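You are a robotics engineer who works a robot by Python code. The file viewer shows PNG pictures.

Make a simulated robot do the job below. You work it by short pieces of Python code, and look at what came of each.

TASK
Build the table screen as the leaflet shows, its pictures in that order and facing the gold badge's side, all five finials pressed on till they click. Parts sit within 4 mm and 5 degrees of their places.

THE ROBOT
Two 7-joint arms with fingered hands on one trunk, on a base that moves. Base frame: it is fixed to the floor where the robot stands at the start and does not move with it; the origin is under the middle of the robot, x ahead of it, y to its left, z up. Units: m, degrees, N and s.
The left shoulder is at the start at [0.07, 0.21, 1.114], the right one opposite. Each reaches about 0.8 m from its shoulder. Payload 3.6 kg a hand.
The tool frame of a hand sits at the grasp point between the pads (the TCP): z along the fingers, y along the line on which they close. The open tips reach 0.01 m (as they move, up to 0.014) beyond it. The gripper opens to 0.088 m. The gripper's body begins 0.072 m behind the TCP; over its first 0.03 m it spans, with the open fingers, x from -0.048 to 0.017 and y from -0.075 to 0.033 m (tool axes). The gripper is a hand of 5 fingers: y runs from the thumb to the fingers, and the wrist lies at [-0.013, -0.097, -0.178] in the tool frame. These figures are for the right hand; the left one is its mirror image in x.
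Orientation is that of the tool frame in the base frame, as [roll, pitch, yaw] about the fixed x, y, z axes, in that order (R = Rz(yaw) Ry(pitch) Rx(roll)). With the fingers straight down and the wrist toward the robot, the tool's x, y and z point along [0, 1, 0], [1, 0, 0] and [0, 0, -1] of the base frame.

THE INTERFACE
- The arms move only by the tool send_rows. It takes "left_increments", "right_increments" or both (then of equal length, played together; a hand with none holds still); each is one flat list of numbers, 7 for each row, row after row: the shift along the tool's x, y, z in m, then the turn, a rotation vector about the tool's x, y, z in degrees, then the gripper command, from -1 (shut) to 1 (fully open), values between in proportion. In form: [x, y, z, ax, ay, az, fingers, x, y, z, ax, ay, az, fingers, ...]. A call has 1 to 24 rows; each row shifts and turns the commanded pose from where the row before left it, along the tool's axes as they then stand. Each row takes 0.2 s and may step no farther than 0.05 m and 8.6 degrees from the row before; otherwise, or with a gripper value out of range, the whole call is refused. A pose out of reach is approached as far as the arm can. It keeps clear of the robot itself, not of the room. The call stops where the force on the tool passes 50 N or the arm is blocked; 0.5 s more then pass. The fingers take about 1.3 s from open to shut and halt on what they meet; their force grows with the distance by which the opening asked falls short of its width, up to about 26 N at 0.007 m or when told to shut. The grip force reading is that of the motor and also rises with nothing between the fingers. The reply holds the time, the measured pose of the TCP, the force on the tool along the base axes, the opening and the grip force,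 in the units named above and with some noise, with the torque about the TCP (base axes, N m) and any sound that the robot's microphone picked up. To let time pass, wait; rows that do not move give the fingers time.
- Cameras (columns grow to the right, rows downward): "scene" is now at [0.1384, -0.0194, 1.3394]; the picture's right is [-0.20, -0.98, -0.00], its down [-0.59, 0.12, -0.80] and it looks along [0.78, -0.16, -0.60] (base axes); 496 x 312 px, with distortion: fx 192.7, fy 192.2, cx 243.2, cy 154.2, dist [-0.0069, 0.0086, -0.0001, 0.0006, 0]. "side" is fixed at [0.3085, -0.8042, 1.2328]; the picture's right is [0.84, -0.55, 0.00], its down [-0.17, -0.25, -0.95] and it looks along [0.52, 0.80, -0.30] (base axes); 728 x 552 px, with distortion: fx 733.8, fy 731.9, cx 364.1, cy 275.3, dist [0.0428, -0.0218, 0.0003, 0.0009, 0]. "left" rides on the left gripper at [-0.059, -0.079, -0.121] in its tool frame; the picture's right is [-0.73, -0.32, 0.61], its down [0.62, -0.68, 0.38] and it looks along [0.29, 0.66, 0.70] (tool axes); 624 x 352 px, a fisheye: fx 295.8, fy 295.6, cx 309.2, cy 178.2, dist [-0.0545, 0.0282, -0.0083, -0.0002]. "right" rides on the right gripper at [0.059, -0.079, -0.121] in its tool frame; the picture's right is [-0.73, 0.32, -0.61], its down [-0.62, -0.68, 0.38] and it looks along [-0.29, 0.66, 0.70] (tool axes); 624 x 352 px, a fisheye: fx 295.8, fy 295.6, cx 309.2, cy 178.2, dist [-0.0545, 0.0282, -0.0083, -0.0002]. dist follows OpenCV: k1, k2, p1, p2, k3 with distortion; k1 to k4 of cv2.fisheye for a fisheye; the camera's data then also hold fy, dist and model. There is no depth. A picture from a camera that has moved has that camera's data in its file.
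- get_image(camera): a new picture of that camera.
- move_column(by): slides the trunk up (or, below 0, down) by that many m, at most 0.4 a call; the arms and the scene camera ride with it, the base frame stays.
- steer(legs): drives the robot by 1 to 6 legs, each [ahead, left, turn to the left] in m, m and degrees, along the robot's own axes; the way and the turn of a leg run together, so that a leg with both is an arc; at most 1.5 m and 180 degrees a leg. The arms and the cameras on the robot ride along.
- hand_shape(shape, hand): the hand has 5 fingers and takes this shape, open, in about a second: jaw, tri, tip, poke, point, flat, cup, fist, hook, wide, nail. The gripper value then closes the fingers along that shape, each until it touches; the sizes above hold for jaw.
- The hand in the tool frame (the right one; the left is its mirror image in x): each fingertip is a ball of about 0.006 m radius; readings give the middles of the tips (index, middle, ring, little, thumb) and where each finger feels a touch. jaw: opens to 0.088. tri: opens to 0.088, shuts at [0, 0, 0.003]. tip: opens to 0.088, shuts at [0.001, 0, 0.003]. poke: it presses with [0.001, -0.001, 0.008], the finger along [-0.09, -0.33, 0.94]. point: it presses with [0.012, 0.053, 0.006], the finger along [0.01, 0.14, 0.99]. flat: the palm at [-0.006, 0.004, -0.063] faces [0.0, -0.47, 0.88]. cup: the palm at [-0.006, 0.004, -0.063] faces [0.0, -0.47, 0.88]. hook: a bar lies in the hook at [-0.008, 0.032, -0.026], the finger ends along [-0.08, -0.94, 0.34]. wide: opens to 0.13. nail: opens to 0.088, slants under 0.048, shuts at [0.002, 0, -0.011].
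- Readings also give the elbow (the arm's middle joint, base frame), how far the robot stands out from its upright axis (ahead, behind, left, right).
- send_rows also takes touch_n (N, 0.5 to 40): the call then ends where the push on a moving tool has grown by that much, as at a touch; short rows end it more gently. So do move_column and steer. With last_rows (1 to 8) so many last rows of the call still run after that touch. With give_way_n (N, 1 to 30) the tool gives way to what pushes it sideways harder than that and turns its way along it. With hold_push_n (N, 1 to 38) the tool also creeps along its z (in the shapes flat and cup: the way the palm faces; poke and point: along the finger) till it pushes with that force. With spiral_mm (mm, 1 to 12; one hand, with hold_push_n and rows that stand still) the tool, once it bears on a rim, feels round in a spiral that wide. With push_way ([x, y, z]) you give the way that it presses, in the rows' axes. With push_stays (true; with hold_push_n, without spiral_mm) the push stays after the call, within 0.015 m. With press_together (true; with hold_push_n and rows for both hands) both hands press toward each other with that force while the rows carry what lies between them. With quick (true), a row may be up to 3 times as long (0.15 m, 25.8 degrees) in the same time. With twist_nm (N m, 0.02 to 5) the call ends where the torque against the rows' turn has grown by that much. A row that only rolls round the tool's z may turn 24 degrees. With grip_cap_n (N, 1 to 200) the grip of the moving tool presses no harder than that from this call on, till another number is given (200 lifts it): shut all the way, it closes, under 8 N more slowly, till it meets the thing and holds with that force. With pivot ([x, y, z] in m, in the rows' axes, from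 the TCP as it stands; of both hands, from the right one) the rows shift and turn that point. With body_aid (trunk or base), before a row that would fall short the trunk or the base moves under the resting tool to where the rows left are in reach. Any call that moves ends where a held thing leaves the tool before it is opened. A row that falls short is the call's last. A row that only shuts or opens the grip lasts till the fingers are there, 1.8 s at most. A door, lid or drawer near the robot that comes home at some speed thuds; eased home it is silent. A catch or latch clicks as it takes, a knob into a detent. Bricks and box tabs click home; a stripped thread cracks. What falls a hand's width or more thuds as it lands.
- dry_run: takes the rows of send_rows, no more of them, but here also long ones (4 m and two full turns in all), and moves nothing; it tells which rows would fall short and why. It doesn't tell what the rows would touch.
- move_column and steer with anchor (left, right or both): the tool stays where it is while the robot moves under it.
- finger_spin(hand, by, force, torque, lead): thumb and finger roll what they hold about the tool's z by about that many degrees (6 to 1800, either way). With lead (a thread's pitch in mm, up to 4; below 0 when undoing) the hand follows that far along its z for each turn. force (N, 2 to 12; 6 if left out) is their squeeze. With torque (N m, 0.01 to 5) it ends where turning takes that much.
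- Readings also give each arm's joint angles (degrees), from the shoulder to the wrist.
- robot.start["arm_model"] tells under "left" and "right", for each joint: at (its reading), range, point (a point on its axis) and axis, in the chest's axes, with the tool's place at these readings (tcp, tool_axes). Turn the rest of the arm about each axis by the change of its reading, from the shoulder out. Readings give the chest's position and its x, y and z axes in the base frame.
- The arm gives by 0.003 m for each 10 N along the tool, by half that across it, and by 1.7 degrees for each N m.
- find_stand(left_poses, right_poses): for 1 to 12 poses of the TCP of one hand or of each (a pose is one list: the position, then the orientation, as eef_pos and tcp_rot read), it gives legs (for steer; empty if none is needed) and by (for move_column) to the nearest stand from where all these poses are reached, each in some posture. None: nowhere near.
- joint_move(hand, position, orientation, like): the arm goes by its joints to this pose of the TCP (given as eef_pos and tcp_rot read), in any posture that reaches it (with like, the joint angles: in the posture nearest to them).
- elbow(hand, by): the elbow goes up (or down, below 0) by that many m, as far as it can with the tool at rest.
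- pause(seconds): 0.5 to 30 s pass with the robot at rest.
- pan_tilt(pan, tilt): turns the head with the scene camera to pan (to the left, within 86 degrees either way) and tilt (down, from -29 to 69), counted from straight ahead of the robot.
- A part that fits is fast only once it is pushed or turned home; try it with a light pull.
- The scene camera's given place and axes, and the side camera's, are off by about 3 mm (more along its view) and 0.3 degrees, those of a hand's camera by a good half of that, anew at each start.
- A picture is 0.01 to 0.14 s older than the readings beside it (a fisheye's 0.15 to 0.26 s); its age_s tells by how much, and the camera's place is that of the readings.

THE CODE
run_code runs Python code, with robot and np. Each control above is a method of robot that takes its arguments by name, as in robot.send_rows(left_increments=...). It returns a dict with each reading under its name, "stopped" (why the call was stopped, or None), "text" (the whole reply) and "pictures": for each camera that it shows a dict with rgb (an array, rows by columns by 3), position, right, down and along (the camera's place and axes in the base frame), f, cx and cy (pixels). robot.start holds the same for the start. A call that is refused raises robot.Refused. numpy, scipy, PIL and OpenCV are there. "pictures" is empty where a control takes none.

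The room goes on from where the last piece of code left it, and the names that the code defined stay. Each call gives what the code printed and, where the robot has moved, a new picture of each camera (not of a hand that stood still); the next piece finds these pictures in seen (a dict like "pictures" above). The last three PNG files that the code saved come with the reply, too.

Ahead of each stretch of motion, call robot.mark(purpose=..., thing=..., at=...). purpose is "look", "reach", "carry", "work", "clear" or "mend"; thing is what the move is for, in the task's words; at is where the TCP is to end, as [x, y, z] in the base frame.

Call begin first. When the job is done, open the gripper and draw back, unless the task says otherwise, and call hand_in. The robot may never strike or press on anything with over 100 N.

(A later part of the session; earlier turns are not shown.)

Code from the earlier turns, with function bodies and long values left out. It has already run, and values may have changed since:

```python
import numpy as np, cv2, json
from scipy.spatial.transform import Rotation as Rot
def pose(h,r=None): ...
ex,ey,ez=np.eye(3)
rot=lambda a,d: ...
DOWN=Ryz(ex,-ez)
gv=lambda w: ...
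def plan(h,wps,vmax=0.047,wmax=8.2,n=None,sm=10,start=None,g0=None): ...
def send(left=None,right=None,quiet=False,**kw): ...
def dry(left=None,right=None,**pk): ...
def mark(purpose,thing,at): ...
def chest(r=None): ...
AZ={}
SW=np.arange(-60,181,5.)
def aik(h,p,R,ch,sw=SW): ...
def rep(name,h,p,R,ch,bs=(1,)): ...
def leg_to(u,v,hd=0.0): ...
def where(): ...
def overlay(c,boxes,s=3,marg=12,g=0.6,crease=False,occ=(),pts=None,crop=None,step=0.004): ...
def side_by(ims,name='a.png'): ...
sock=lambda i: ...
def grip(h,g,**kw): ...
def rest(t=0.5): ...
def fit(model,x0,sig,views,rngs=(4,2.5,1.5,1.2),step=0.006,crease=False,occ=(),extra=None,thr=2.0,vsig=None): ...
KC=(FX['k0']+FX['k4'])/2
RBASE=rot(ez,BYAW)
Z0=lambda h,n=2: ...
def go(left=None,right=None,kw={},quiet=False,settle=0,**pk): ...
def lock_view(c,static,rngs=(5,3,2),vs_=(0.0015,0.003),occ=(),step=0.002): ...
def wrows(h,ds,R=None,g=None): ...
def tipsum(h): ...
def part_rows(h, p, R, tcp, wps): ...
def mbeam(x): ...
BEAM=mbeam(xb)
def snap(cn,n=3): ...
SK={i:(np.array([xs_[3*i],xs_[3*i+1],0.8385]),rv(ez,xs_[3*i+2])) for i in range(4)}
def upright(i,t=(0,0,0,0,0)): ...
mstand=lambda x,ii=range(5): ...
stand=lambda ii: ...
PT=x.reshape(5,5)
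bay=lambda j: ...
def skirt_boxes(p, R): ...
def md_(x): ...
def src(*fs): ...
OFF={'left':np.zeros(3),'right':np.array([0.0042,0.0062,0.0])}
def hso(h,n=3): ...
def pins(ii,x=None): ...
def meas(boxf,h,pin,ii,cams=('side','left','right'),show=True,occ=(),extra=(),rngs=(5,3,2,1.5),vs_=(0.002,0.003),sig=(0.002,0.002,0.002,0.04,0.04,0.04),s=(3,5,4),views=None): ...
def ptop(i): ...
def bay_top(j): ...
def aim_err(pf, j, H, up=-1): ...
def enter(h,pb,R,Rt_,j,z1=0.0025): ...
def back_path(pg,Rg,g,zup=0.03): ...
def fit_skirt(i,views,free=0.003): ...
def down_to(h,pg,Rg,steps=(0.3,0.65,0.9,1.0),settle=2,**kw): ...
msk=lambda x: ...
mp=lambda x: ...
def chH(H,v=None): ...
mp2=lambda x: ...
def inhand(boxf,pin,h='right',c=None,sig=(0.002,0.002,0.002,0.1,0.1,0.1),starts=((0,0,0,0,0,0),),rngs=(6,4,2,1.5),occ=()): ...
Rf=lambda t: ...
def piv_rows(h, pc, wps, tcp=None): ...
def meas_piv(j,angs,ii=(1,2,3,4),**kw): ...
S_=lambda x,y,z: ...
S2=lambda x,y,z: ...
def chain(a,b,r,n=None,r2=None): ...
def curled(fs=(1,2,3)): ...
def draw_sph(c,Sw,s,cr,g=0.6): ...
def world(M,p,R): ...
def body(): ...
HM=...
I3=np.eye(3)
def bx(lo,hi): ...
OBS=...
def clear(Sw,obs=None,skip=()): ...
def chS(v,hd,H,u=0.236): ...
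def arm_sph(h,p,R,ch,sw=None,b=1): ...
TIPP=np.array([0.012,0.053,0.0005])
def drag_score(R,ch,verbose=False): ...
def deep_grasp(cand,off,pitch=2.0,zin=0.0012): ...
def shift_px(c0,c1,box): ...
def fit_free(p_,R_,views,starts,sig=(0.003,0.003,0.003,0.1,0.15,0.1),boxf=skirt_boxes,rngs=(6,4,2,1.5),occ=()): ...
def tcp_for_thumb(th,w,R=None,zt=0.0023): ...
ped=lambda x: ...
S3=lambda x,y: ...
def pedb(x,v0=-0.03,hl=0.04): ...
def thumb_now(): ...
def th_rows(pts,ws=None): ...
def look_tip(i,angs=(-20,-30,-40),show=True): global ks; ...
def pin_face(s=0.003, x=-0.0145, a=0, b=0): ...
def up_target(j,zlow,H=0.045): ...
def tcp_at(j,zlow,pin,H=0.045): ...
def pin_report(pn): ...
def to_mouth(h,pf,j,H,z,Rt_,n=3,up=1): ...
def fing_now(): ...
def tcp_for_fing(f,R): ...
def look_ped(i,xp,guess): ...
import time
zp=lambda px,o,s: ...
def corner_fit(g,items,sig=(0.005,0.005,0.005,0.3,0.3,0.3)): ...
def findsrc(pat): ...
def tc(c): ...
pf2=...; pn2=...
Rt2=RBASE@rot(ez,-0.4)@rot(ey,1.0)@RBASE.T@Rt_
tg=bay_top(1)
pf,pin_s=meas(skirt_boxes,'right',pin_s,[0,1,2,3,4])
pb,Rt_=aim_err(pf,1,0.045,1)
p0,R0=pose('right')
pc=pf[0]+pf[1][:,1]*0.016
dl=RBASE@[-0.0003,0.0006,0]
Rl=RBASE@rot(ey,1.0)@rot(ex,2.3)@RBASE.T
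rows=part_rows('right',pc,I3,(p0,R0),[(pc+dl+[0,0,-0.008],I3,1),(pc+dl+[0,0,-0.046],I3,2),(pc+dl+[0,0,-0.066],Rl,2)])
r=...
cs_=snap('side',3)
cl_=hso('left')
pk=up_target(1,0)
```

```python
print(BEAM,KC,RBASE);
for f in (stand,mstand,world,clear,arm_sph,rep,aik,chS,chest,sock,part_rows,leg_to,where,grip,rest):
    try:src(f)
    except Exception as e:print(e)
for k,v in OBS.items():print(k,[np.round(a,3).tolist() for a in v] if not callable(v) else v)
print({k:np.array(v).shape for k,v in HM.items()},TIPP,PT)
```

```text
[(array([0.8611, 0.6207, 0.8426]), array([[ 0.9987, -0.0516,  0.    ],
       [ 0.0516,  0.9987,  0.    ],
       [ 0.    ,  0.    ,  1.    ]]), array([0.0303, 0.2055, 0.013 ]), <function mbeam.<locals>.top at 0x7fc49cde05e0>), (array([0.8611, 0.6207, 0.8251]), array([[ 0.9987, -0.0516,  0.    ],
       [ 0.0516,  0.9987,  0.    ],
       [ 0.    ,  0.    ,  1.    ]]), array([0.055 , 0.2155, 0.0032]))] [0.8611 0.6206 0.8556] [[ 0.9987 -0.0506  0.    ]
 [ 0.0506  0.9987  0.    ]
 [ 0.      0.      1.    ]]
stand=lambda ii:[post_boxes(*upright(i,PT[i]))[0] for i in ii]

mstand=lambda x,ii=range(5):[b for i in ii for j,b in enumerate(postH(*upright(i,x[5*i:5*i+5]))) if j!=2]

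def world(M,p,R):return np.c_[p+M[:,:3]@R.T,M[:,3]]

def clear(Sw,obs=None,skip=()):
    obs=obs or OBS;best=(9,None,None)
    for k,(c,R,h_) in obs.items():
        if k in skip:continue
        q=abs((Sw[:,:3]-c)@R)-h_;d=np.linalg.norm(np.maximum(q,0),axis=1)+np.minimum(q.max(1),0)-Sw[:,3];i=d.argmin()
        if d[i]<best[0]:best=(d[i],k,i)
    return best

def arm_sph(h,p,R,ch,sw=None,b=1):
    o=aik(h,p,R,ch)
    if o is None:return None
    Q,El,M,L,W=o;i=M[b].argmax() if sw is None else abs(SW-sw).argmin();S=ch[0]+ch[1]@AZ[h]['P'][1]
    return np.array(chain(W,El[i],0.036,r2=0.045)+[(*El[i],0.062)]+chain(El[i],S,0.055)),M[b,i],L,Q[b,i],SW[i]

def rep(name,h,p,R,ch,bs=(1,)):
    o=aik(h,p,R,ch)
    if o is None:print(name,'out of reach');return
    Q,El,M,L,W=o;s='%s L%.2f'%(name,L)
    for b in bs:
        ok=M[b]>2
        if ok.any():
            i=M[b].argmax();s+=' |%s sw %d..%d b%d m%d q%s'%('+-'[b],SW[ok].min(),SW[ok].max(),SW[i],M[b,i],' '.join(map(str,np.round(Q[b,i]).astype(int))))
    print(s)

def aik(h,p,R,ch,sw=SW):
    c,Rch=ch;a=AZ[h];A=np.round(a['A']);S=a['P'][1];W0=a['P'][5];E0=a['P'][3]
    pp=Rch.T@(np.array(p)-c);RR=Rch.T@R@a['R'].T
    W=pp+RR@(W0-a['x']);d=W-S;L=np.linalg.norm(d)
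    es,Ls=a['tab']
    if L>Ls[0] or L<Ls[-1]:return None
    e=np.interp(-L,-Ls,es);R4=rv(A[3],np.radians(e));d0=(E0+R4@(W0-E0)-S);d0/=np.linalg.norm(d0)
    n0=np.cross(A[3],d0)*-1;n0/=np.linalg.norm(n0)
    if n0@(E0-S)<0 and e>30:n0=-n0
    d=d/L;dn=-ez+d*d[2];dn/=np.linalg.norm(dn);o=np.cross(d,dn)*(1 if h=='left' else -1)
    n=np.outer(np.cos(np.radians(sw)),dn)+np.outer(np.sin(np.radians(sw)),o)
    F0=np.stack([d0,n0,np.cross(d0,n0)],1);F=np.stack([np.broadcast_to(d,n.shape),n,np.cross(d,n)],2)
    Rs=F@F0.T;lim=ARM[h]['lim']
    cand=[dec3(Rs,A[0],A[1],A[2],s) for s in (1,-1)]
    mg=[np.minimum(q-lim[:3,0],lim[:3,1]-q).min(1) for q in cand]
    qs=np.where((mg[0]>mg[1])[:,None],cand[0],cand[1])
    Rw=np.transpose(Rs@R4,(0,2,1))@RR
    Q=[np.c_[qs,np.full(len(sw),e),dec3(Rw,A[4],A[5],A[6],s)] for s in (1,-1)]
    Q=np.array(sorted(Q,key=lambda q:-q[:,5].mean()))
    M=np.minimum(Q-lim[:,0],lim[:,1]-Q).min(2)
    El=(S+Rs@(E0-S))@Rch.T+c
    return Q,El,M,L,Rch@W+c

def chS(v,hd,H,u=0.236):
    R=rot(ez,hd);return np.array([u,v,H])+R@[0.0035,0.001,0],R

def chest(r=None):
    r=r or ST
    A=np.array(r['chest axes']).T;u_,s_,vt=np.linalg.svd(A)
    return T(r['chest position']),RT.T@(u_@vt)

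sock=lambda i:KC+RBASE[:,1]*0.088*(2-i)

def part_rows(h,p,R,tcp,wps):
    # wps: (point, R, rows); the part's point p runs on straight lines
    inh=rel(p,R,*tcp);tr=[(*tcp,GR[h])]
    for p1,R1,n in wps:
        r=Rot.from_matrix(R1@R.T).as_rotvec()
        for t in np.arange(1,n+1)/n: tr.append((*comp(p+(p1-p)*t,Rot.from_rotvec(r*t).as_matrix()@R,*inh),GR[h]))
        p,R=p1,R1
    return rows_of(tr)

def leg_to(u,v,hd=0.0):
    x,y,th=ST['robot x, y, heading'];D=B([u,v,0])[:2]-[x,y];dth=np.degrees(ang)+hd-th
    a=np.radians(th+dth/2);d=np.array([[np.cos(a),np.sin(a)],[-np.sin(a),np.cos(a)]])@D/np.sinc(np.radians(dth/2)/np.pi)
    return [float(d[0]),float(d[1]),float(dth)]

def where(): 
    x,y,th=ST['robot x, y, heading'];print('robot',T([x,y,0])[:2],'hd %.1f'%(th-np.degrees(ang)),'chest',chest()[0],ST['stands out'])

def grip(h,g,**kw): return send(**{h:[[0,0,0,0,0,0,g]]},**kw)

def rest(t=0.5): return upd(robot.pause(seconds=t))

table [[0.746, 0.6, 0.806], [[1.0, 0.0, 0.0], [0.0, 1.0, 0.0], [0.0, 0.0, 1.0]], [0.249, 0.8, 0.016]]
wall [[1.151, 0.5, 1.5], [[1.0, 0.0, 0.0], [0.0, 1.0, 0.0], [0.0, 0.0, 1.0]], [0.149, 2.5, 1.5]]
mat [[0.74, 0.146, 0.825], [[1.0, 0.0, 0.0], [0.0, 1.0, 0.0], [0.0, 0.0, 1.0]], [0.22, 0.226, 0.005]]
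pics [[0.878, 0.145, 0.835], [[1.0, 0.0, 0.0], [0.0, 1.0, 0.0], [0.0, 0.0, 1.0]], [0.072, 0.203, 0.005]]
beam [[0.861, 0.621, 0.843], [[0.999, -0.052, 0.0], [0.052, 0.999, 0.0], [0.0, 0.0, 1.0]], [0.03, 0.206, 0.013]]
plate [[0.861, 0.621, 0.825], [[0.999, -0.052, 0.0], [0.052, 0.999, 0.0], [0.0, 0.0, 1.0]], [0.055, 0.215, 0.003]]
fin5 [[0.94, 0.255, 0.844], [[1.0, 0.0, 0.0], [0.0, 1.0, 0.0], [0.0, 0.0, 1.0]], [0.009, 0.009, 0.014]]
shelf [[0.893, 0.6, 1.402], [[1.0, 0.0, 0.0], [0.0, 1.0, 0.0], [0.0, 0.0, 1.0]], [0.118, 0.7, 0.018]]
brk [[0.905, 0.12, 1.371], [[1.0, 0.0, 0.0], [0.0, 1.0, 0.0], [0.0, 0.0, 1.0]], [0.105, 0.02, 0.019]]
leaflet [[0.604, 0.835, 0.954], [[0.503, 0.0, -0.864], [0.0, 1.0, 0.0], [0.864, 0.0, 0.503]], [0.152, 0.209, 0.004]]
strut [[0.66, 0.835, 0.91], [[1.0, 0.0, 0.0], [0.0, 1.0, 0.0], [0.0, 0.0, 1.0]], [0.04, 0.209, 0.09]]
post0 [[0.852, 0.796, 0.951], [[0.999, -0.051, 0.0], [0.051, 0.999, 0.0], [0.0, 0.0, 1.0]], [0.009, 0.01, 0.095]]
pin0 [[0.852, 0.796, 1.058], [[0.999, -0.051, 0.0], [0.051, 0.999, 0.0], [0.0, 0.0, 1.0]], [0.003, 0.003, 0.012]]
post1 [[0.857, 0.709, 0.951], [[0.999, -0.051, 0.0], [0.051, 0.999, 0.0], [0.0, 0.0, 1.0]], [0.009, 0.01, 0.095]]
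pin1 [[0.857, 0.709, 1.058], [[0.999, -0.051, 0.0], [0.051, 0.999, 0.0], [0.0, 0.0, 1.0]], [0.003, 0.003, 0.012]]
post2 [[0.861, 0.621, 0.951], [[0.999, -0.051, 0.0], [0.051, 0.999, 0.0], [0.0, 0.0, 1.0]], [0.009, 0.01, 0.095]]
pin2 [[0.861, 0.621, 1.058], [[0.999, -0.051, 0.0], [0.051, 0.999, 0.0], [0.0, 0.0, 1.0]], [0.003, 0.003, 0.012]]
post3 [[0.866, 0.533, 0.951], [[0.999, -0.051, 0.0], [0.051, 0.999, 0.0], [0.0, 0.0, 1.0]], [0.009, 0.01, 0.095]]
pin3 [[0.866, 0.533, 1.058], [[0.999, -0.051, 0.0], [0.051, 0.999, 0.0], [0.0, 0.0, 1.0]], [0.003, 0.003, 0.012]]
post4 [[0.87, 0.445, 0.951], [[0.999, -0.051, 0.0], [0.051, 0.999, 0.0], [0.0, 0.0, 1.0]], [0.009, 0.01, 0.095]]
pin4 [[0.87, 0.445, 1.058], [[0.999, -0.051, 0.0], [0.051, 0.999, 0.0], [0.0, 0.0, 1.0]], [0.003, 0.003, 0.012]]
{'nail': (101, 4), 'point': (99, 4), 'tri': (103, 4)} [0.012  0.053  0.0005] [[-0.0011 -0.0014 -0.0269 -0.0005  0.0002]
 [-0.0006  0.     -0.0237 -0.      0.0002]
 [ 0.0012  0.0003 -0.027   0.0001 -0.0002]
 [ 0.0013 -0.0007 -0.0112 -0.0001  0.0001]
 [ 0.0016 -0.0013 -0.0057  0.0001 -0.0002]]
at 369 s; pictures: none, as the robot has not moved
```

```python
p0,R0=pose('right')
up=[(p0+[0,0,0.02],R0,gv(0.015),0.5),(p0+[0,0,0.085],R0,gv(0.015),0.7),(p0+[-0.004,-0.002,0.15],R0,gv(0.012))]
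r=go(right=up,settle=1,kw=dict(grip_cap_n=6))
cr_=hso('right');cs_=snap('side',3);csn=snap('scene',3)
st=mstand(PT.ravel());k=lock_view(cr_,st+BEAM,rngs=(5,3,2),vs_=(0.003,0.003),occ=pins(range(5)));print(fit.info,(k['position']-cr_['raw'])*1000)
k2=lock_view(cs_,st+BEAM,rngs=(5,3,2),vs_=(0.003,0.003),occ=pins(range(5)));print(fit.info)
print(SK[3]);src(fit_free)
side_by([overlay(k,skirt_boxes(*SK[3]),s=8,marg=30),overlay(k2,skirt_boxes(*SK[3]),s=8,marg=30)],'a.png')
```

```text
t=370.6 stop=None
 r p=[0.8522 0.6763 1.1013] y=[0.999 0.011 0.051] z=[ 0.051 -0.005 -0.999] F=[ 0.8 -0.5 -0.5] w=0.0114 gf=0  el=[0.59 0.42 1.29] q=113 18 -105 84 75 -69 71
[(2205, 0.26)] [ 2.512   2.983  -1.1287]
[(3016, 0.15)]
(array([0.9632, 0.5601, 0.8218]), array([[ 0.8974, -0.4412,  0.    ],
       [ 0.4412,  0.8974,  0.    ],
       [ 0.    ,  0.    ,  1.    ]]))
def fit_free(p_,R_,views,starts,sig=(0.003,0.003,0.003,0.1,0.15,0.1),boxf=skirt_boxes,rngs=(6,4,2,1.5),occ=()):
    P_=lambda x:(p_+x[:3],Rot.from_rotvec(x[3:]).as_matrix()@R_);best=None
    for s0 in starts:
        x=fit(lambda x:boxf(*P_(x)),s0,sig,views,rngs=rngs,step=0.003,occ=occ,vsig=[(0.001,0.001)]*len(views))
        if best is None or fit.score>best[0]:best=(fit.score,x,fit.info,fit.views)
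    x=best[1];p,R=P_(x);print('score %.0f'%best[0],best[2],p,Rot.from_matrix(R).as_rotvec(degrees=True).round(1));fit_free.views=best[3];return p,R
at 371 s; pictures: scene, right, side, a.png
```

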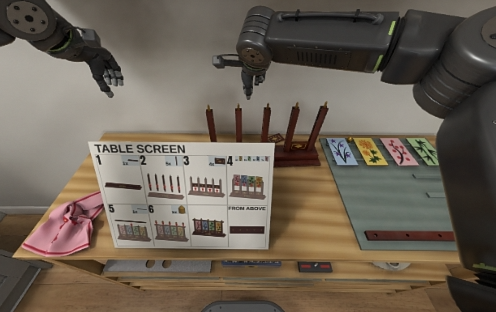

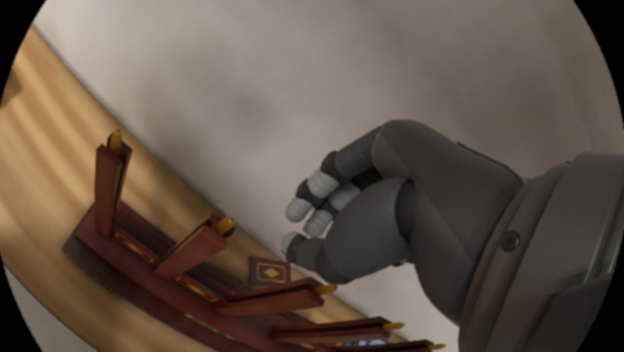

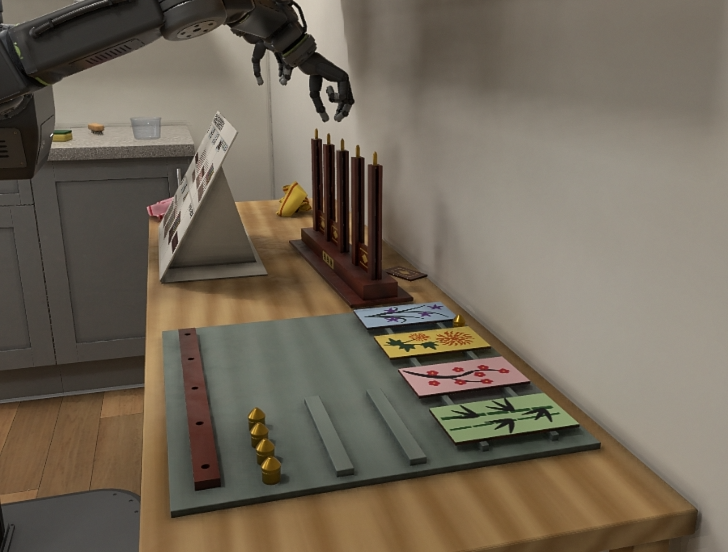

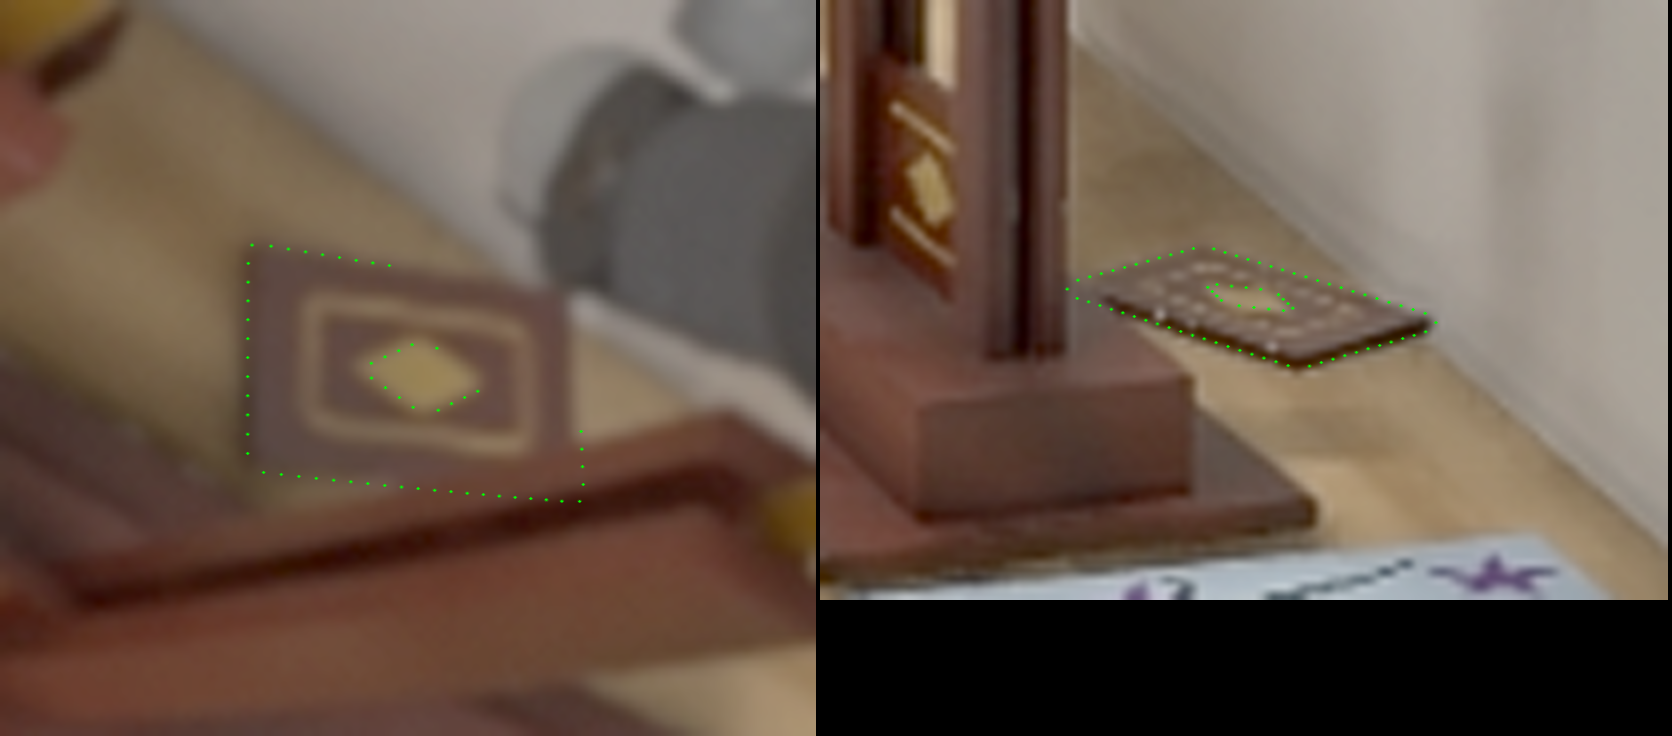

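```python
SCR=['beam','plate']+['post%d'%i for i in range(5)]+['pin%d'%i for i in range(5)]
def obs_shift(d):
    return {k:((np.array(v[0])+d,v[1],v[2]) if k in SCR else v) for k,v in OBS.items()}
print(np.round(HM['point'],3).tolist())
ch=chest();pe=np.array([0.8717,0.4155,0.843])
M=HM['tri']
for yaw in (0,15,30):
  for roll in (15,25,35):
    R=rot(ez,yaw)@rot(ex,roll)@DOWN
    Sw=world(M,pe-[0,0.014,0],R);a=arm_sph('right',pe,R,ch)
    cl={k:clear(Sw,{k:OBS[k]}) for k in ('beam','plate','post4','mat','pics','table')}
    print(yaw,roll,R[:,2].round(2),[(k,round(v[0]*1000),int(v[2])) for k,v in cl.items()],None if a is None else (round(a[1]),round(a[2],2),round(clear(a[0])[0]*1000)))
```

```text
[[-0.013, -0.097, -0.178, 0.044], [-0.013, -0.085, -0.158, 0.031], [-0.013, -0.072, -0.139, 0.031], [-0.013, -0.058, -0.12, 0.031], [-0.024, -0.035, -0.1, 0.016], [-0.026, -0.026, -0.095, 0.016], [-0.027, -0.017, -0.091, 0.015], [-0.028, -0.008, -0.086, 0.015], [-0.03, 0.0, -0.081, 0.015], [-0.032, 0.009, -0.077, 0.014], [-0.033, 0.018, -0.072, 0.014], [-0.015, -0.035, -0.1, 0.016], [-0.015, -0.026, -0.095, 0.016], [-0.016, -0.017, -0.091, 0.015], [-0.016, -0.008, -0.086, 0.015], [-0.016, 0.0, -0.081, 0.015], [-0.016, 0.009, -0.077, 0.014], [-0.016, 0.018, -0.072, 0.014], [-0.006, -0.035, -0.1, 0.016], [-0.005, -0.026, -0.095, 0.016], [-0.004, -0.017, -0.091, 0.015], [-0.003, -0.008, -0.086, 0.015], [-0.002, 0.0, -0.081, 0.015], [-0.001, 0.009, -0.077, 0.014], [0.0, 0.018, -0.072, 0.014], [0.002, -0.03, -0.09, 0.015], [0.002, -0.031, -0.078, 0.014], [0.002, -0.032, -0.067, 0.012], [0.002, -0.033, -0.055, 0.011], [0.061, -0.082, -0.123, 0.016], [0.02, -0.085, -0.13, 0.008], [0.025, -0.085, -0.13, 0.008], [0.03, -0.085, -0.13, 0.008], [0.035, -0.085, -0.129, 0.008], [0.04, -0.084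, -0.129, 0.008], [0.044, -0.084, -0.129, 0.008], [0.049, -0.084, -0.128, 0.008], [0.054, -0.084, -0.128, 0.008], [0.059, -0.084, -0.128, 0.008], [-0.009, 0.022, -0.07, 0.008], [-0.009, 0.023, -0.065, 0.008], [-0.009, 0.023, -0.061, 0.008], [-0.009, 0.024, -0.056, 0.008], [-0.009, 0.024, -0.052, 0.008], [-0.009, 0.025, -0.047, 0.008], [-0.009, 0.026, -0.042, 0.008], [-0.009, 0.026, -0.038, 0.008], [-0.009, 0.027, -0.033, 0.008], [-0.009, 0.027, -0.033, 0.007], [-0.009, 0.022, -0.032, 0.007], [-0.009, 0.018, -0.031, 0.007], [-0.009, 0.013, -0.03, 0.007], [-0.009, 0.009, -0.029, 0.007], [-0.009, 0.004, -0.028, 0.007], [-0.023, 0.022, -0.07, 0.008], [-0.023, 0.023, -0.065, 0.008], [-0.023, 0.023, -0.061, 0.008], [-0.023, 0.024, -0.056, 0.008], [-0.023, 0.025, -0.051, 0.008], [-0.023, 0.026, -0.046, 0.008], [-0.023, 0.026, -0.042, 0.008], [-0.023, 0.027, -0.037, 0.008], [-0.023, 0.027, -0.037, 0.007], [-0.023, 0.022, -0.036, 0.007], [-0.023, 0.018, -0.035, 0.007], [-0.023, 0.013, -0.034, 0.007], [-0.023, 0.009, -0.033, 0.007], [-0.023, 0.004, -0.032, 0.007], [-0.037, 0.022, -0.07, 0.008], [-0.037, 0.023, -0.065, 0.008], [-0.037, 0.024, -0.06, 0.008], [-0.037, 0.025, -0.055, 0.008], [-0.037, 0.026, -0.05, 0.008], [-0.037, 0.027, -0.045, 0.008], [-0.037, 0.027, -0.045, 0.007], [-0.037, 0.022, -0.044, 0.007], [-0.037, 0.018, -0.043, 0.007], [-0.037, 0.013, -0.042, 0.007], [-0.037, 0.009, -0.041, 0.007], [-0.037, 0.004, -0.04, 0.007], [0.005, 0.026, -0.07, 0.008], [0.005, 0.028, -0.065, 0.008], [0.006, 0.029, -0.061, 0.008], [0.006, 0.031, -0.056, 0.008], [0.007, 0.033, -0.052, 0.008], [0.007, 0.034, -0.047, 0.007], [0.008, 0.036, -0.042, 0.007], [0.008, 0.038, -0.038, 0.007], [0.009, 0.039, -0.033, 0.007], [0.009, 0.041, -0.029, 0.007], [0.01, 0.043, -0.024, 0.007], [0.01, 0.044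, -0.02, 0.007], [0.01, 0.046, -0.015, 0.006], [0.002, -0.033, -0.055, 0.009], [0.003, -0.032, -0.049, 0.009], [0.004, -0.032, -0.043, 0.009], [0.006, -0.031, -0.037, 0.008], [0.007, -0.031, -0.031, 0.008], [0.008, -0.03, -0.025, 0.008]]
0 15 [ 0.    0.26 -0.97] [('beam', 6, 79), ('plate', 23, 79), ('post4', 29, 79), ('mat', 24, 94), ('pics', 26, 64), ('table', 26, 94)] (50, np.float64(0.51), 80)
0 25 [ 0.    0.42 -0.91] [('beam', 9, 79), ('plate', 23, 102), ('post4', 31, 79), ('mat', 22, 94), ('pics', 17, 64), ('table', 24, 94)] (53, np.float64(0.53), 101)
0 35 [ 0.    0.57 -0.82] [('beam', 11, 79), ('plate', 22, 94), ('post4', 33, 79), ('mat', 18, 64), ('pics', 8, 64), ('table', 21, 94)] (48, np.float64(0.54), 109)
15 15 [-0.07  0.25 -0.97] [('beam', 0, 79), ('plate', 21, 94), ('post4', 23, 79), ('mat', 27, 102), ('pics', 26, 64), ('table', 26, 94)] (49, np.float64(0.54), 85)
15 25 [-0.11  0.41 -0.91] [('beam', 3, 79), ('plate', 20, 94), ('post4', 25, 79), ('mat', 25, 102), ('pics', 17, 64), ('table', 24, 94)] (41, np.float64(0.56), 105)
15 35 [-0.15  0.55 -0.82] [('beam', 5, 79), ('plate', 18, 94), ('post4', 28, 79), ('mat', 18, 64), ('pics', 8, 64), ('table', 21, 94)] (31, np.float64(0.58), 105)
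30 15 [-0.13  0.22 -0.97] [('beam', -4, 79), ('plate', 20, 94), ('post4', 16, 79), ('mat', 24, 102), ('pics', 28, 64), ('table', 26, 94)] (37, np.float64(0.56), 90)
30 25 [-0.21  0.37 -0.91] [('beam', -3, 79), ('plate', 18, 94), ('post4', 19, 79), ('mat', 23, 102), ('pics', 19, 64), ('table', 24, 94)] (24, np.float64(0.59), 110)
30 35 [-0.29  0.5  -0.82] [('beam', -1, 79), ('plate', 16, 94), ('post4', 22, 79), ('mat', 18, 64), ('pics', 10, 64), ('table', 21, 94)] None
at 371 s; pictures: none, as the robot has not moved
```

```python
OB2=obs_shift(RBASE[:,1]*0.040)
MP=HM['point'];ZT=0.8212
def Rfrom(yaw,pit,roll):
    # finger direction by yaw (from +u toward +v) and pitch down; roll about it; roll 0 = DOWN-like (back of finger up/forward)
    return rot(ez,yaw)@rot(ey,-(90-pit))@DOWN@rot(ez,roll)
def drag_eval(P,R,ch,obs,arm=True):
    p=np.array(P)-R@TIPP;Sw=world(MP,p,R);cl=clear(Sw,obs)
    tip=np.array([[*P,0.006]]);c2=clear(tip,obs,skip=('table',))
    if c2[0]<cl[0]:cl=(c2[0],c2[1],-1)
    if cl[0]<0.002 or not arm:return cl,None
    o=aik('right',p,R,ch)
    if o is None:return cl,None
    Q,El,M,L,W=o;S=ch[0]+ch[1]@AZ['right']['P'][1];best=None
    if L>0.59:return cl,None
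    for i in np.where(M[1]>4)[0]:
        A=np.array(chain(W,El[i],0.036,r2=0.045)+[(*El[i],0.062)]+chain(El[i],S,0.055));ca=clear(A,obs)
        sc=min(ca[0],0.03)*500+min(M[1,i],20)
        if best is None or sc>best[0]:best=(sc,ca,M[1,i],L,SW[i],Q[1,i])
    return cl,best
def drag_search(P,ch,obs,top=3,Rs=None):
    out=[]
    for yaw in range(-10,91,10):
        for pit in range(25,91,8):
            for roll in range(-130,61,10):
                R=Rfrom(yaw,pit,roll);cl,b=drag_eval(P,R,ch,obs)
                if b is not None and b[1][0]>0.008:out.append((min(cl[0],0.012)*1000+0.2*min(b[2],20),yaw,pit,roll,cl,b,R))
    out.sort(key=lambda o:-o[0])
    for o in out[:top]:print('   ',o[1:4],'hand %.0f %s %d'%(o[4][0]*1000,o[4][1],o[4][2]),'arm %.0f %s m%.0f L%.2f sw%d'%(o[5][1][0]*1000,o[5][1][1],o[5][2],o[5][3],o[5][4]),'y',o[6][:,1].round(2),'z',o[6][:,2].round(2))
    return out
P1=(0.965,0.545,ZT+0.009)
t0=time.time()
for v,H in ((0.687,1.179),(0.687,1.08),(0.6,1.1),(0.5,1.179),(0.5,1.1),(0.5,1.0)):
    print(v,H);o=drag_search(P1,chS(v,0,H,0.231),OB2)
print(time.time()-t0)
```

```text
0.687 1.179
    (0, 33, -100) hand 6 post4 3 arm 39 post4 m20 L0.59 sw-15 y [-0.09  0.98 -0.15] z [ 0.84  0.   -0.54]
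    (0, 41, -80) hand 5 post4 19 arm 51 post4 m20 L0.58 sw-30 y [0.11 0.98 0.13] z [ 0.75  0.   -0.66]
    (0, 57, -70) hand 4 plate 98 arm 44 post4 m20 L0.59 sw-25 y [0.29 0.94 0.19] z [ 0.54  0.   -0.84]
0.687 1.08
    (0, 41, -110) hand 14 post4 3 arm 27 post4 m23 L0.59 sw60 y [-0.22  0.94 -0.26] z [ 0.75  0.   -0.66]
    (0, 41, -100) hand 12 post4 3 arm 37 post4 m22 L0.57 sw40 y [-0.11  0.98 -0.13] z [ 0.75  0.   -0.66]
    (0, 41, -90) hand 12 post4 3 arm 40 mat m21 L0.56 sw25 y [0. 1. 0.] z [ 0.75  0.   -0.66]
0.6 1.1
    (0, 41, -110) hand 14 post4 3 arm 27 post4 m20 L0.59 sw30 y [-0.22  0.94 -0.26] z [ 0.75  0.   -0.66]
    (0, 41, -100) hand 12 post4 3 arm 37 post4 m21 L0.57 sw20 y [-0.11  0.98 -0.13] z [ 0.75  0.   -0.66]
    (0, 41, -90) hand 12 post4 3 arm 37 mat m21 L0.56 sw5 y [0. 1. 0.] z [ 0.75  0.   -0.66]
0.5 1.179
    (0, 41, -80) hand 5 post4 19 arm 51 post4 m21 L0.59 sw20 y [0.11 0.98 0.13] z [ 0.75  0.   -0.66]
    (0, 33, -90) hand 3 post4 19 arm 49 post4 m21 L0.58 sw20 y [0. 1. 0.] z [ 0.84  0.   -0.54]
0.5 1.1
    (0, 41, -100) hand 12 post4 3 arm 37 post4 m21 L0.58 sw25 y [-0.11  0.98 -0.13] z [ 0.75  0.   -0.66]
    (0, 41, -90) hand 12 post4 3 arm 44 post4 m20 L0.57 sw15 y [0. 1. 0.] z [ 0.75  0.   -0.66]
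    (0, 49, -90) hand 14 table 92 arm 44 post4 m21 L0.59 sw25 y [0. 1. 0.] z [ 0.66  0.   -0.75]
0.5 1.0
    (0, 41, -110) hand 14 post4 3 arm 27 post4 m21 L0.59 sw45 y [-0.22  0.94 -0.26] z [ 0.75  0.   -0.66]
    (0, 41, -100) hand 12 post4 3 arm 32 mat m24 L0.57 sw40 y [-0.11  0.98 -0.13] z [ 0.75  0.   -0.66]
    (0, 41, -90) hand 12 post4 3 arm 34 mat m36 L0.56 sw60 y [0. 1. 0.] z [ 0.75  0.   -0.66]
27.49171018600464
at 371 s; pictures: none, as the robot has not moved
```

```python
def path_clear(h,wp,M,obs=None,off=None,skip=(),**pk):
    tr=plan(h,wp,**pk);off=OFF[h] if off is None else off;out=[]
    for p,R,g in tr:
        MM=M*[(-1 if h=='left' else 1),1,1,1];c_=clear(world(MM,p+off,R),obs,skip);a=arm_sph(h,p,R,chest())
        out.append('%.0f%s%s'%(c_[0]*1000,c_[1],'' if a is None else '/m%.0f'%a[1]) if a is not None else 'FAR')
    print(len(tr)-1,'rows',' '.join(out))
Rpu=rot(ez,2.9)@rot(ex,20)@DOWN;pe=np.array([0.8717,0.4155,0.845]);av=RBASE[:,1]
wp=[(np.array([0.80,0.60,1.115]),pose('right')[1],gv(0.005)),(np.array([0.795,0.42,1.04]),Rpu,gv(0.002)),(pe-av*0.036+[-0.01,0,0.06],Rpu,gv(0.002)),(pe-av*0.026-OFF['right']*[1,0,1],Rpu,gv(0.002),0.5)]
path_clear('right',wp,HM['tri'])
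mark('mend','base',pe-av*0.026)
r=go(right=wp,settle=2);tipsum('right')
cr_=hso('right');k=lock_view(cr_,mstand(PT.ravel())+BEAM,rngs=(6,4,2),vs_=(0.004,0.004),occ=pins(range(5)));print(fit.info,(k['position']-cr_['raw'])*1000)
side_by([overlay(k,mstand(PT.ravel())+BEAM,s=2,marg=30)],'a.png')
```

```text
14 rows 46pin1/m23 51pin1/m23 48pin2/m23 59pin2/m22 47pin3/m24 41pin3/m28 35pin4/m32 32pin4/m33 23post4/m37 26post4/m41 38post4/m46 44post4/m48 35beam/m50 19beam/m52 16beam/m52
t=374.6 stop=None
 r p=[0.8739 0.3912 0.8445] y=[ 0.999  0.055 -0.002] z=[-0.02   0.345 -0.938] F=[-0.1 -0.  -0.4] w=0.0025 gf=0  el=[0.52 0.26 1.13] q=80 51 -106 67 110 -25 8
 {'right_mean force': [0.58, -0.03, -0.16]}
374.6 idx [6.7 6.4 2.4] mid [-6.3  6.8  3. ] th [-0.3 -7.4  3.5] w 2.5 gf 0.0
[(859, 0.23)] [ 0.4128  0.0496 -0.8319]
at 375 s; pictures: scene, right, side, a.png
```

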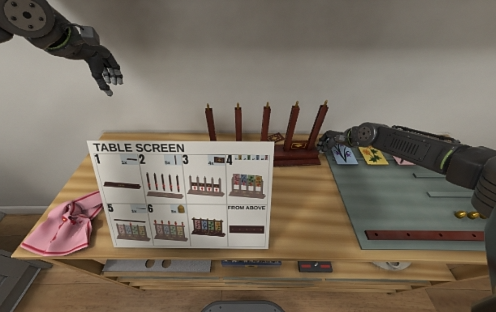

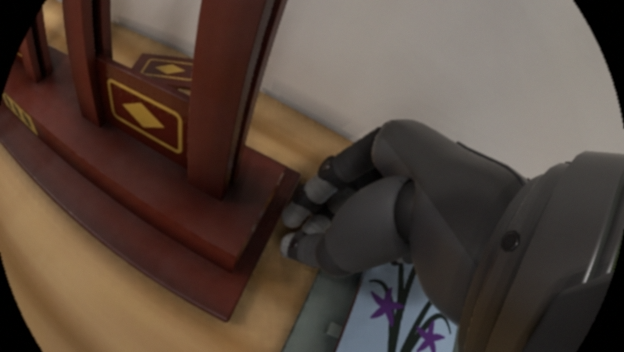

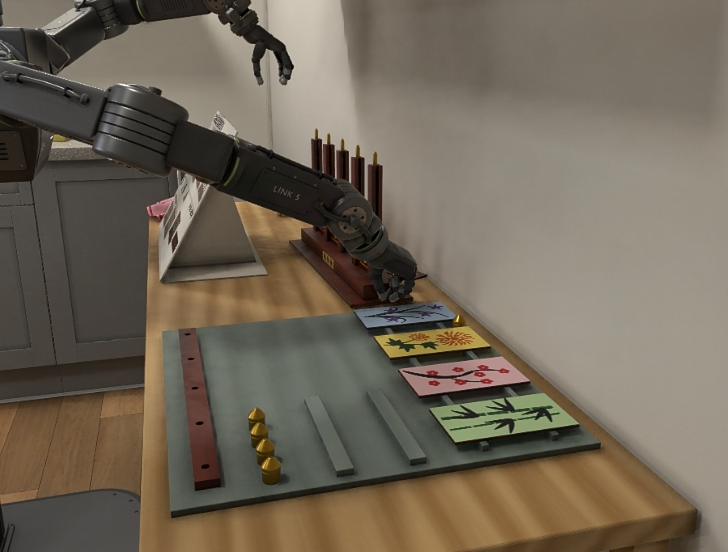

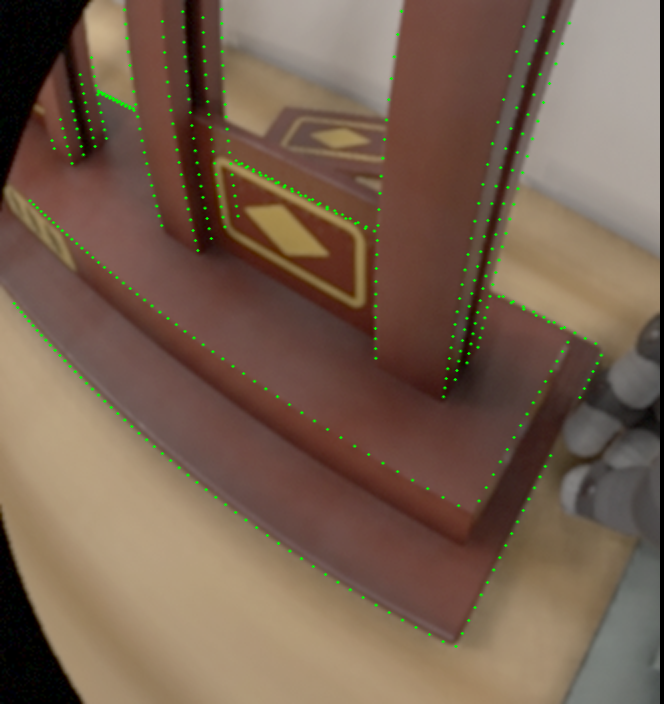

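```python
p0,R0=pose('right');mark('mend','base',p0+av*0.054)
ds=[av*0.004+[-0.004,0,0],av*0.005+[-0.002,0,0]]+[av*0.005]*9
r=send(right=wrows('right',ds)+Z0('right',2),touch_n=14);tipsum('right');print(r['text'][:600])
cr_=hso('right');side_by([overlay(cr_,mstand(PT.ravel())+BEAM,s=2,marg=30)],'a.png')
```

```text
t=377.5 stop=None
 r p=[0.8643 0.4392 0.8447] y=[ 0.999  0.049 -0.002] z=[-0.018  0.342 -0.94 ] F=[ -0.2 -10.7   1.7] w=0.0017 gf=0 x---- el=[0.53 0.27 1.15] q=85 48 -116 75 95 -19 30
 {'right_mean force': [-3.04, -9.66, 1.77]}
377.5 idx [7.  7.8 4.6] mid [-6.3  6.8  3. ] th [-0.3 -7.4  3.5] w 1.7 gf 0.0
clock: 377.5
left_eef_pos: [1.0585, 0.715, 1.1522]
left_tcp_rot: [179.8, 0.0, 75.6]
left_wrist_force: [0.6, 0.1, -0.1]
left_mean force: [-0.15, 0.06, -0.05]
left_torque: [-0.02, 0.0, -0.03]
left_gripper_width: 0.0381
left_finger_force: 0.0
left_shape: jaw
left_fingertips: [[-0.0051, 0.0256, 0.0037], [0.0092, 0.0244, 0.0038], [0.0224, 0.0261, 0.0019], [0.0354, 0.0266, -0.0099], [-0.0004, -0.0264, 0.0024]]
left_joint angles: [132.5, 59.1, -119.0, 99.0, 87.5, -66.6, 42.4]
left_elbow: [0.7664, 0.9692, 1.2944]
right_eef_pos: [0.9561, 0.1606, 0.8447]
right_tcp_rot: [-179.9, -20.0, 75.4]
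right_wrist_
at 377 s; pictures: scene, right, side, a.png
```

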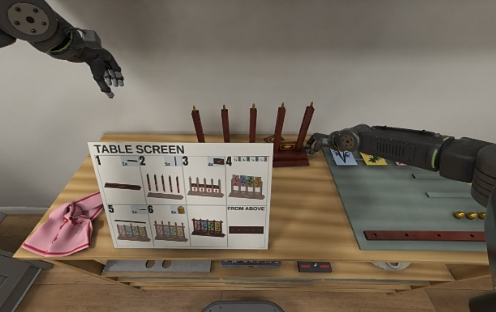

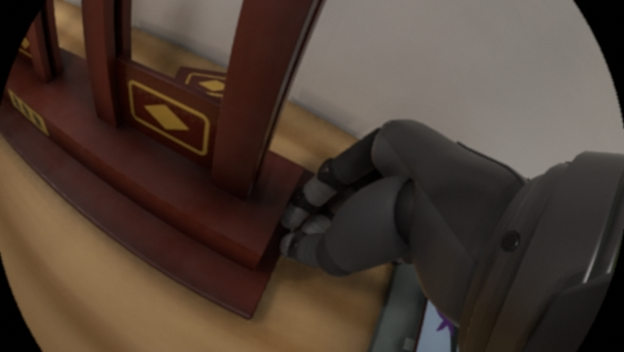

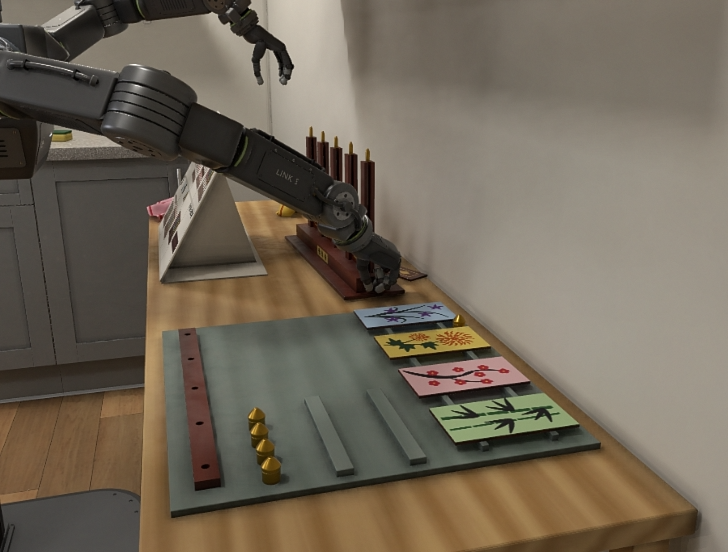

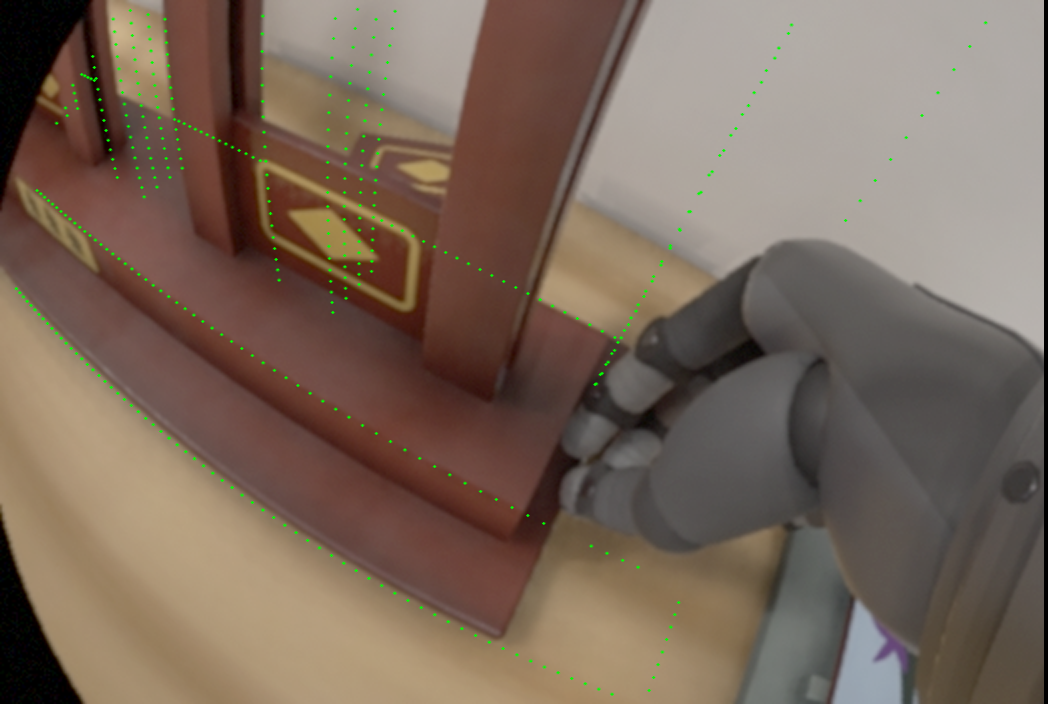

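```python
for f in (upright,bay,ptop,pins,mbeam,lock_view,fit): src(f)
KC0,RB0,BEAM0,OBS0=KC.copy(),RBASE.copy(),list(BEAM),dict(OBS)
Rd=Rfrom(0,41,-90)
for H in (1.179,1.12,1.08,1.04):
    print(H)
    for P in ((0.965,0.545,0.83),(0.958,0.43,0.83),(0.92,0.408,0.83),(0.78,0.405,0.83),(0.62,0.43,0.83)):
        rep(str(P),'right',np.array(P)-Rd@TIPP,Rd,chS(0.687,0,H,0.231))
    rep('left','left',*pose('left'),chS(0.687,0,H,0.231),bs=(0,1))
```

```text
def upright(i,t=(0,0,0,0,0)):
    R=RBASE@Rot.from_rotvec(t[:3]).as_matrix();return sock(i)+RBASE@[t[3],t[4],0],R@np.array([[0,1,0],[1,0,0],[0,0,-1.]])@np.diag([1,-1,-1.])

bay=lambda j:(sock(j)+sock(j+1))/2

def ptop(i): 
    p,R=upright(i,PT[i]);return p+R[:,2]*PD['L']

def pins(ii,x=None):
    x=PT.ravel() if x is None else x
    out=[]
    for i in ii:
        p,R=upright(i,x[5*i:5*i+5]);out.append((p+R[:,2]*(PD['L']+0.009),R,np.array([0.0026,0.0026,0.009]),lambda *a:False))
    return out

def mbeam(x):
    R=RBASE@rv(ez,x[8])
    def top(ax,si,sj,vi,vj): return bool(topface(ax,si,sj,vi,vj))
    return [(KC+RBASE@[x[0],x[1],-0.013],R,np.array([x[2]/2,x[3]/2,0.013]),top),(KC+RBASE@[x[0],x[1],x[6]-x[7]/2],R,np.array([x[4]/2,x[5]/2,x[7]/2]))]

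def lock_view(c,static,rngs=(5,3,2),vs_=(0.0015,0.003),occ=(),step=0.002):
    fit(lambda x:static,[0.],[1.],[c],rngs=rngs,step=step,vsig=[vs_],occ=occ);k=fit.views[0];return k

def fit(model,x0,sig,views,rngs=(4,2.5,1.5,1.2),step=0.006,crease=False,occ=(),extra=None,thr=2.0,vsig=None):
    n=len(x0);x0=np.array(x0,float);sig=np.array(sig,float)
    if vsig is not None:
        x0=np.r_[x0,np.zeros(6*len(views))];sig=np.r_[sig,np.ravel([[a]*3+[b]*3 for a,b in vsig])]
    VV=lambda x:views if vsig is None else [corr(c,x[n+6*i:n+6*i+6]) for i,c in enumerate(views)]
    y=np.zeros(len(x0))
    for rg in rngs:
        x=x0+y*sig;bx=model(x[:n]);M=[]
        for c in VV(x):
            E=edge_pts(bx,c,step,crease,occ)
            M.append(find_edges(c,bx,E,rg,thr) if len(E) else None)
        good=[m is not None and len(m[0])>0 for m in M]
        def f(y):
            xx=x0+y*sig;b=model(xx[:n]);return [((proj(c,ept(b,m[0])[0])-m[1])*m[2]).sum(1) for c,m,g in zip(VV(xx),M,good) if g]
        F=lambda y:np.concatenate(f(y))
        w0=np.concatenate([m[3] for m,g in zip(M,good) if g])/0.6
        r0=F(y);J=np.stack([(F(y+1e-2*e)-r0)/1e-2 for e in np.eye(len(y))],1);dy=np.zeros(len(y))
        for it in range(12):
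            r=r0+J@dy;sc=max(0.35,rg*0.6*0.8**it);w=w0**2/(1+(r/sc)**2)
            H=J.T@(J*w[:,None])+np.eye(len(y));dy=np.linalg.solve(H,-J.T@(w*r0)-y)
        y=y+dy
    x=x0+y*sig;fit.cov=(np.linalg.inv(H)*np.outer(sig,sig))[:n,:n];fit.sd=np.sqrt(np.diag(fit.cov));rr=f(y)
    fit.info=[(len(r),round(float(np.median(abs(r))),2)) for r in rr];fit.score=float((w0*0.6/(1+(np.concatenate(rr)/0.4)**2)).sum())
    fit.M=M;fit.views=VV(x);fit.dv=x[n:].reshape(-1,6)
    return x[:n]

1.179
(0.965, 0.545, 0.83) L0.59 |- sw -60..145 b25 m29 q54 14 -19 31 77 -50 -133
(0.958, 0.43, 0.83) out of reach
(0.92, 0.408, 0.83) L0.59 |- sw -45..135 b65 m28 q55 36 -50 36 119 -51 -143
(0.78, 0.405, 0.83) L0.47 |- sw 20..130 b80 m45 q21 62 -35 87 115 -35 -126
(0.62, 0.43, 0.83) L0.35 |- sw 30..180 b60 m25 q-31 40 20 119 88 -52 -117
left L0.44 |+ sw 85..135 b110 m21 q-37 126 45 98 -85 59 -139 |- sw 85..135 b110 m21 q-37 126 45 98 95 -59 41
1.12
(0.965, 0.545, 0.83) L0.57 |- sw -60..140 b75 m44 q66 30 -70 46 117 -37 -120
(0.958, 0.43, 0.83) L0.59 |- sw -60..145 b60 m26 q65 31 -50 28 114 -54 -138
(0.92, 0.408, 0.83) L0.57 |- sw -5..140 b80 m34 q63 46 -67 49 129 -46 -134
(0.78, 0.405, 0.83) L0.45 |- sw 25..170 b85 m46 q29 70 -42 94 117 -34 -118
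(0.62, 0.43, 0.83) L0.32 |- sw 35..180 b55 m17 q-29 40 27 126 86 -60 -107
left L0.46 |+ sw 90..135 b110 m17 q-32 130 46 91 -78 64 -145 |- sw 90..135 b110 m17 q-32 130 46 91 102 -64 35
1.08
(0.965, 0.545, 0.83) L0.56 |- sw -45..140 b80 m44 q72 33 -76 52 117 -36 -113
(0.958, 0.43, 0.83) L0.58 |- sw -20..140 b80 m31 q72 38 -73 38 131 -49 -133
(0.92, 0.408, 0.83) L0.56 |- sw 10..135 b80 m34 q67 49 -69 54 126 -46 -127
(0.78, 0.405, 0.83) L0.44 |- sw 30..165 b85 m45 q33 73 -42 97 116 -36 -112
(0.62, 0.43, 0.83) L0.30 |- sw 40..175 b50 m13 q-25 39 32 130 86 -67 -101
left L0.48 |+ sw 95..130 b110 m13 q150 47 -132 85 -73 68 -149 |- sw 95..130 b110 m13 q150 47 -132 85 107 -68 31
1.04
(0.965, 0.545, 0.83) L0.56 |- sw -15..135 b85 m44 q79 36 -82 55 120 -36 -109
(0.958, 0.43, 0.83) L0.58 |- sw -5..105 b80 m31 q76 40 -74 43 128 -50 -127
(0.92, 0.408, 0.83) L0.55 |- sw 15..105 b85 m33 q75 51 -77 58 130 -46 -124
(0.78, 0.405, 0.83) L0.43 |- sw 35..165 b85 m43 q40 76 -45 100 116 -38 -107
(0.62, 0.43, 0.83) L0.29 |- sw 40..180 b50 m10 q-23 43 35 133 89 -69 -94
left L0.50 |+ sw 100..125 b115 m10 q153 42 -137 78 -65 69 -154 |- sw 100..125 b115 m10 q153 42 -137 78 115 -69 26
at 377 s; pictures: none, as the robot has not moved
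```

```python
p0,R0=pose('right');OB2=obs_shift(av*0.040)
ph=np.array([0.90,0.44,0.955])-Rd@TIPP
wp=[(p0-av*0.025+[0,0,0.012],R0,None,0.7),(np.array([0.885,0.39,0.93]),Rot.from_rotvec(Rot.from_matrix(Rd@R0.T).as_rotvec()*0.45).as_matrix()@R0),(ph,Rd)]
path_clear('right',wp,HM['tri'],OB2,off=np.zeros(3));print(clear(world(MP,ph,Rd),OB2),clear(world(MP,ph-[0,0,0.08],Rd),OB2))
dry(right=wp)
```

```text
16 rows 9beam/m51 17beam/m50 38beam/m50 47beam/m51 56post4/m52 57post4/m52 56post4/m53 55post4/m53 53post4/m54 50post4/m54 47post4/m51 45post4/m51 44post4/m47 44post4/m46 45post4/m45 47post4/m41 47post4/m41
(np.float64(0.03740404759180153), 'post4', np.int64(92)) (np.float64(0.032152130425441065), 'beam', np.int64(92))
16 rows: every row is in reach
right fingertips at the last pose, as now bent (base frame): [[0.983, 0.109, 0.956], [0.992, 0.107, 0.968], [0.961, 0.103, 1.01], [0.963, 0.101, 1.022], [0.983, 0.094, 0.962]]
at 377 s; pictures: scene, side
```

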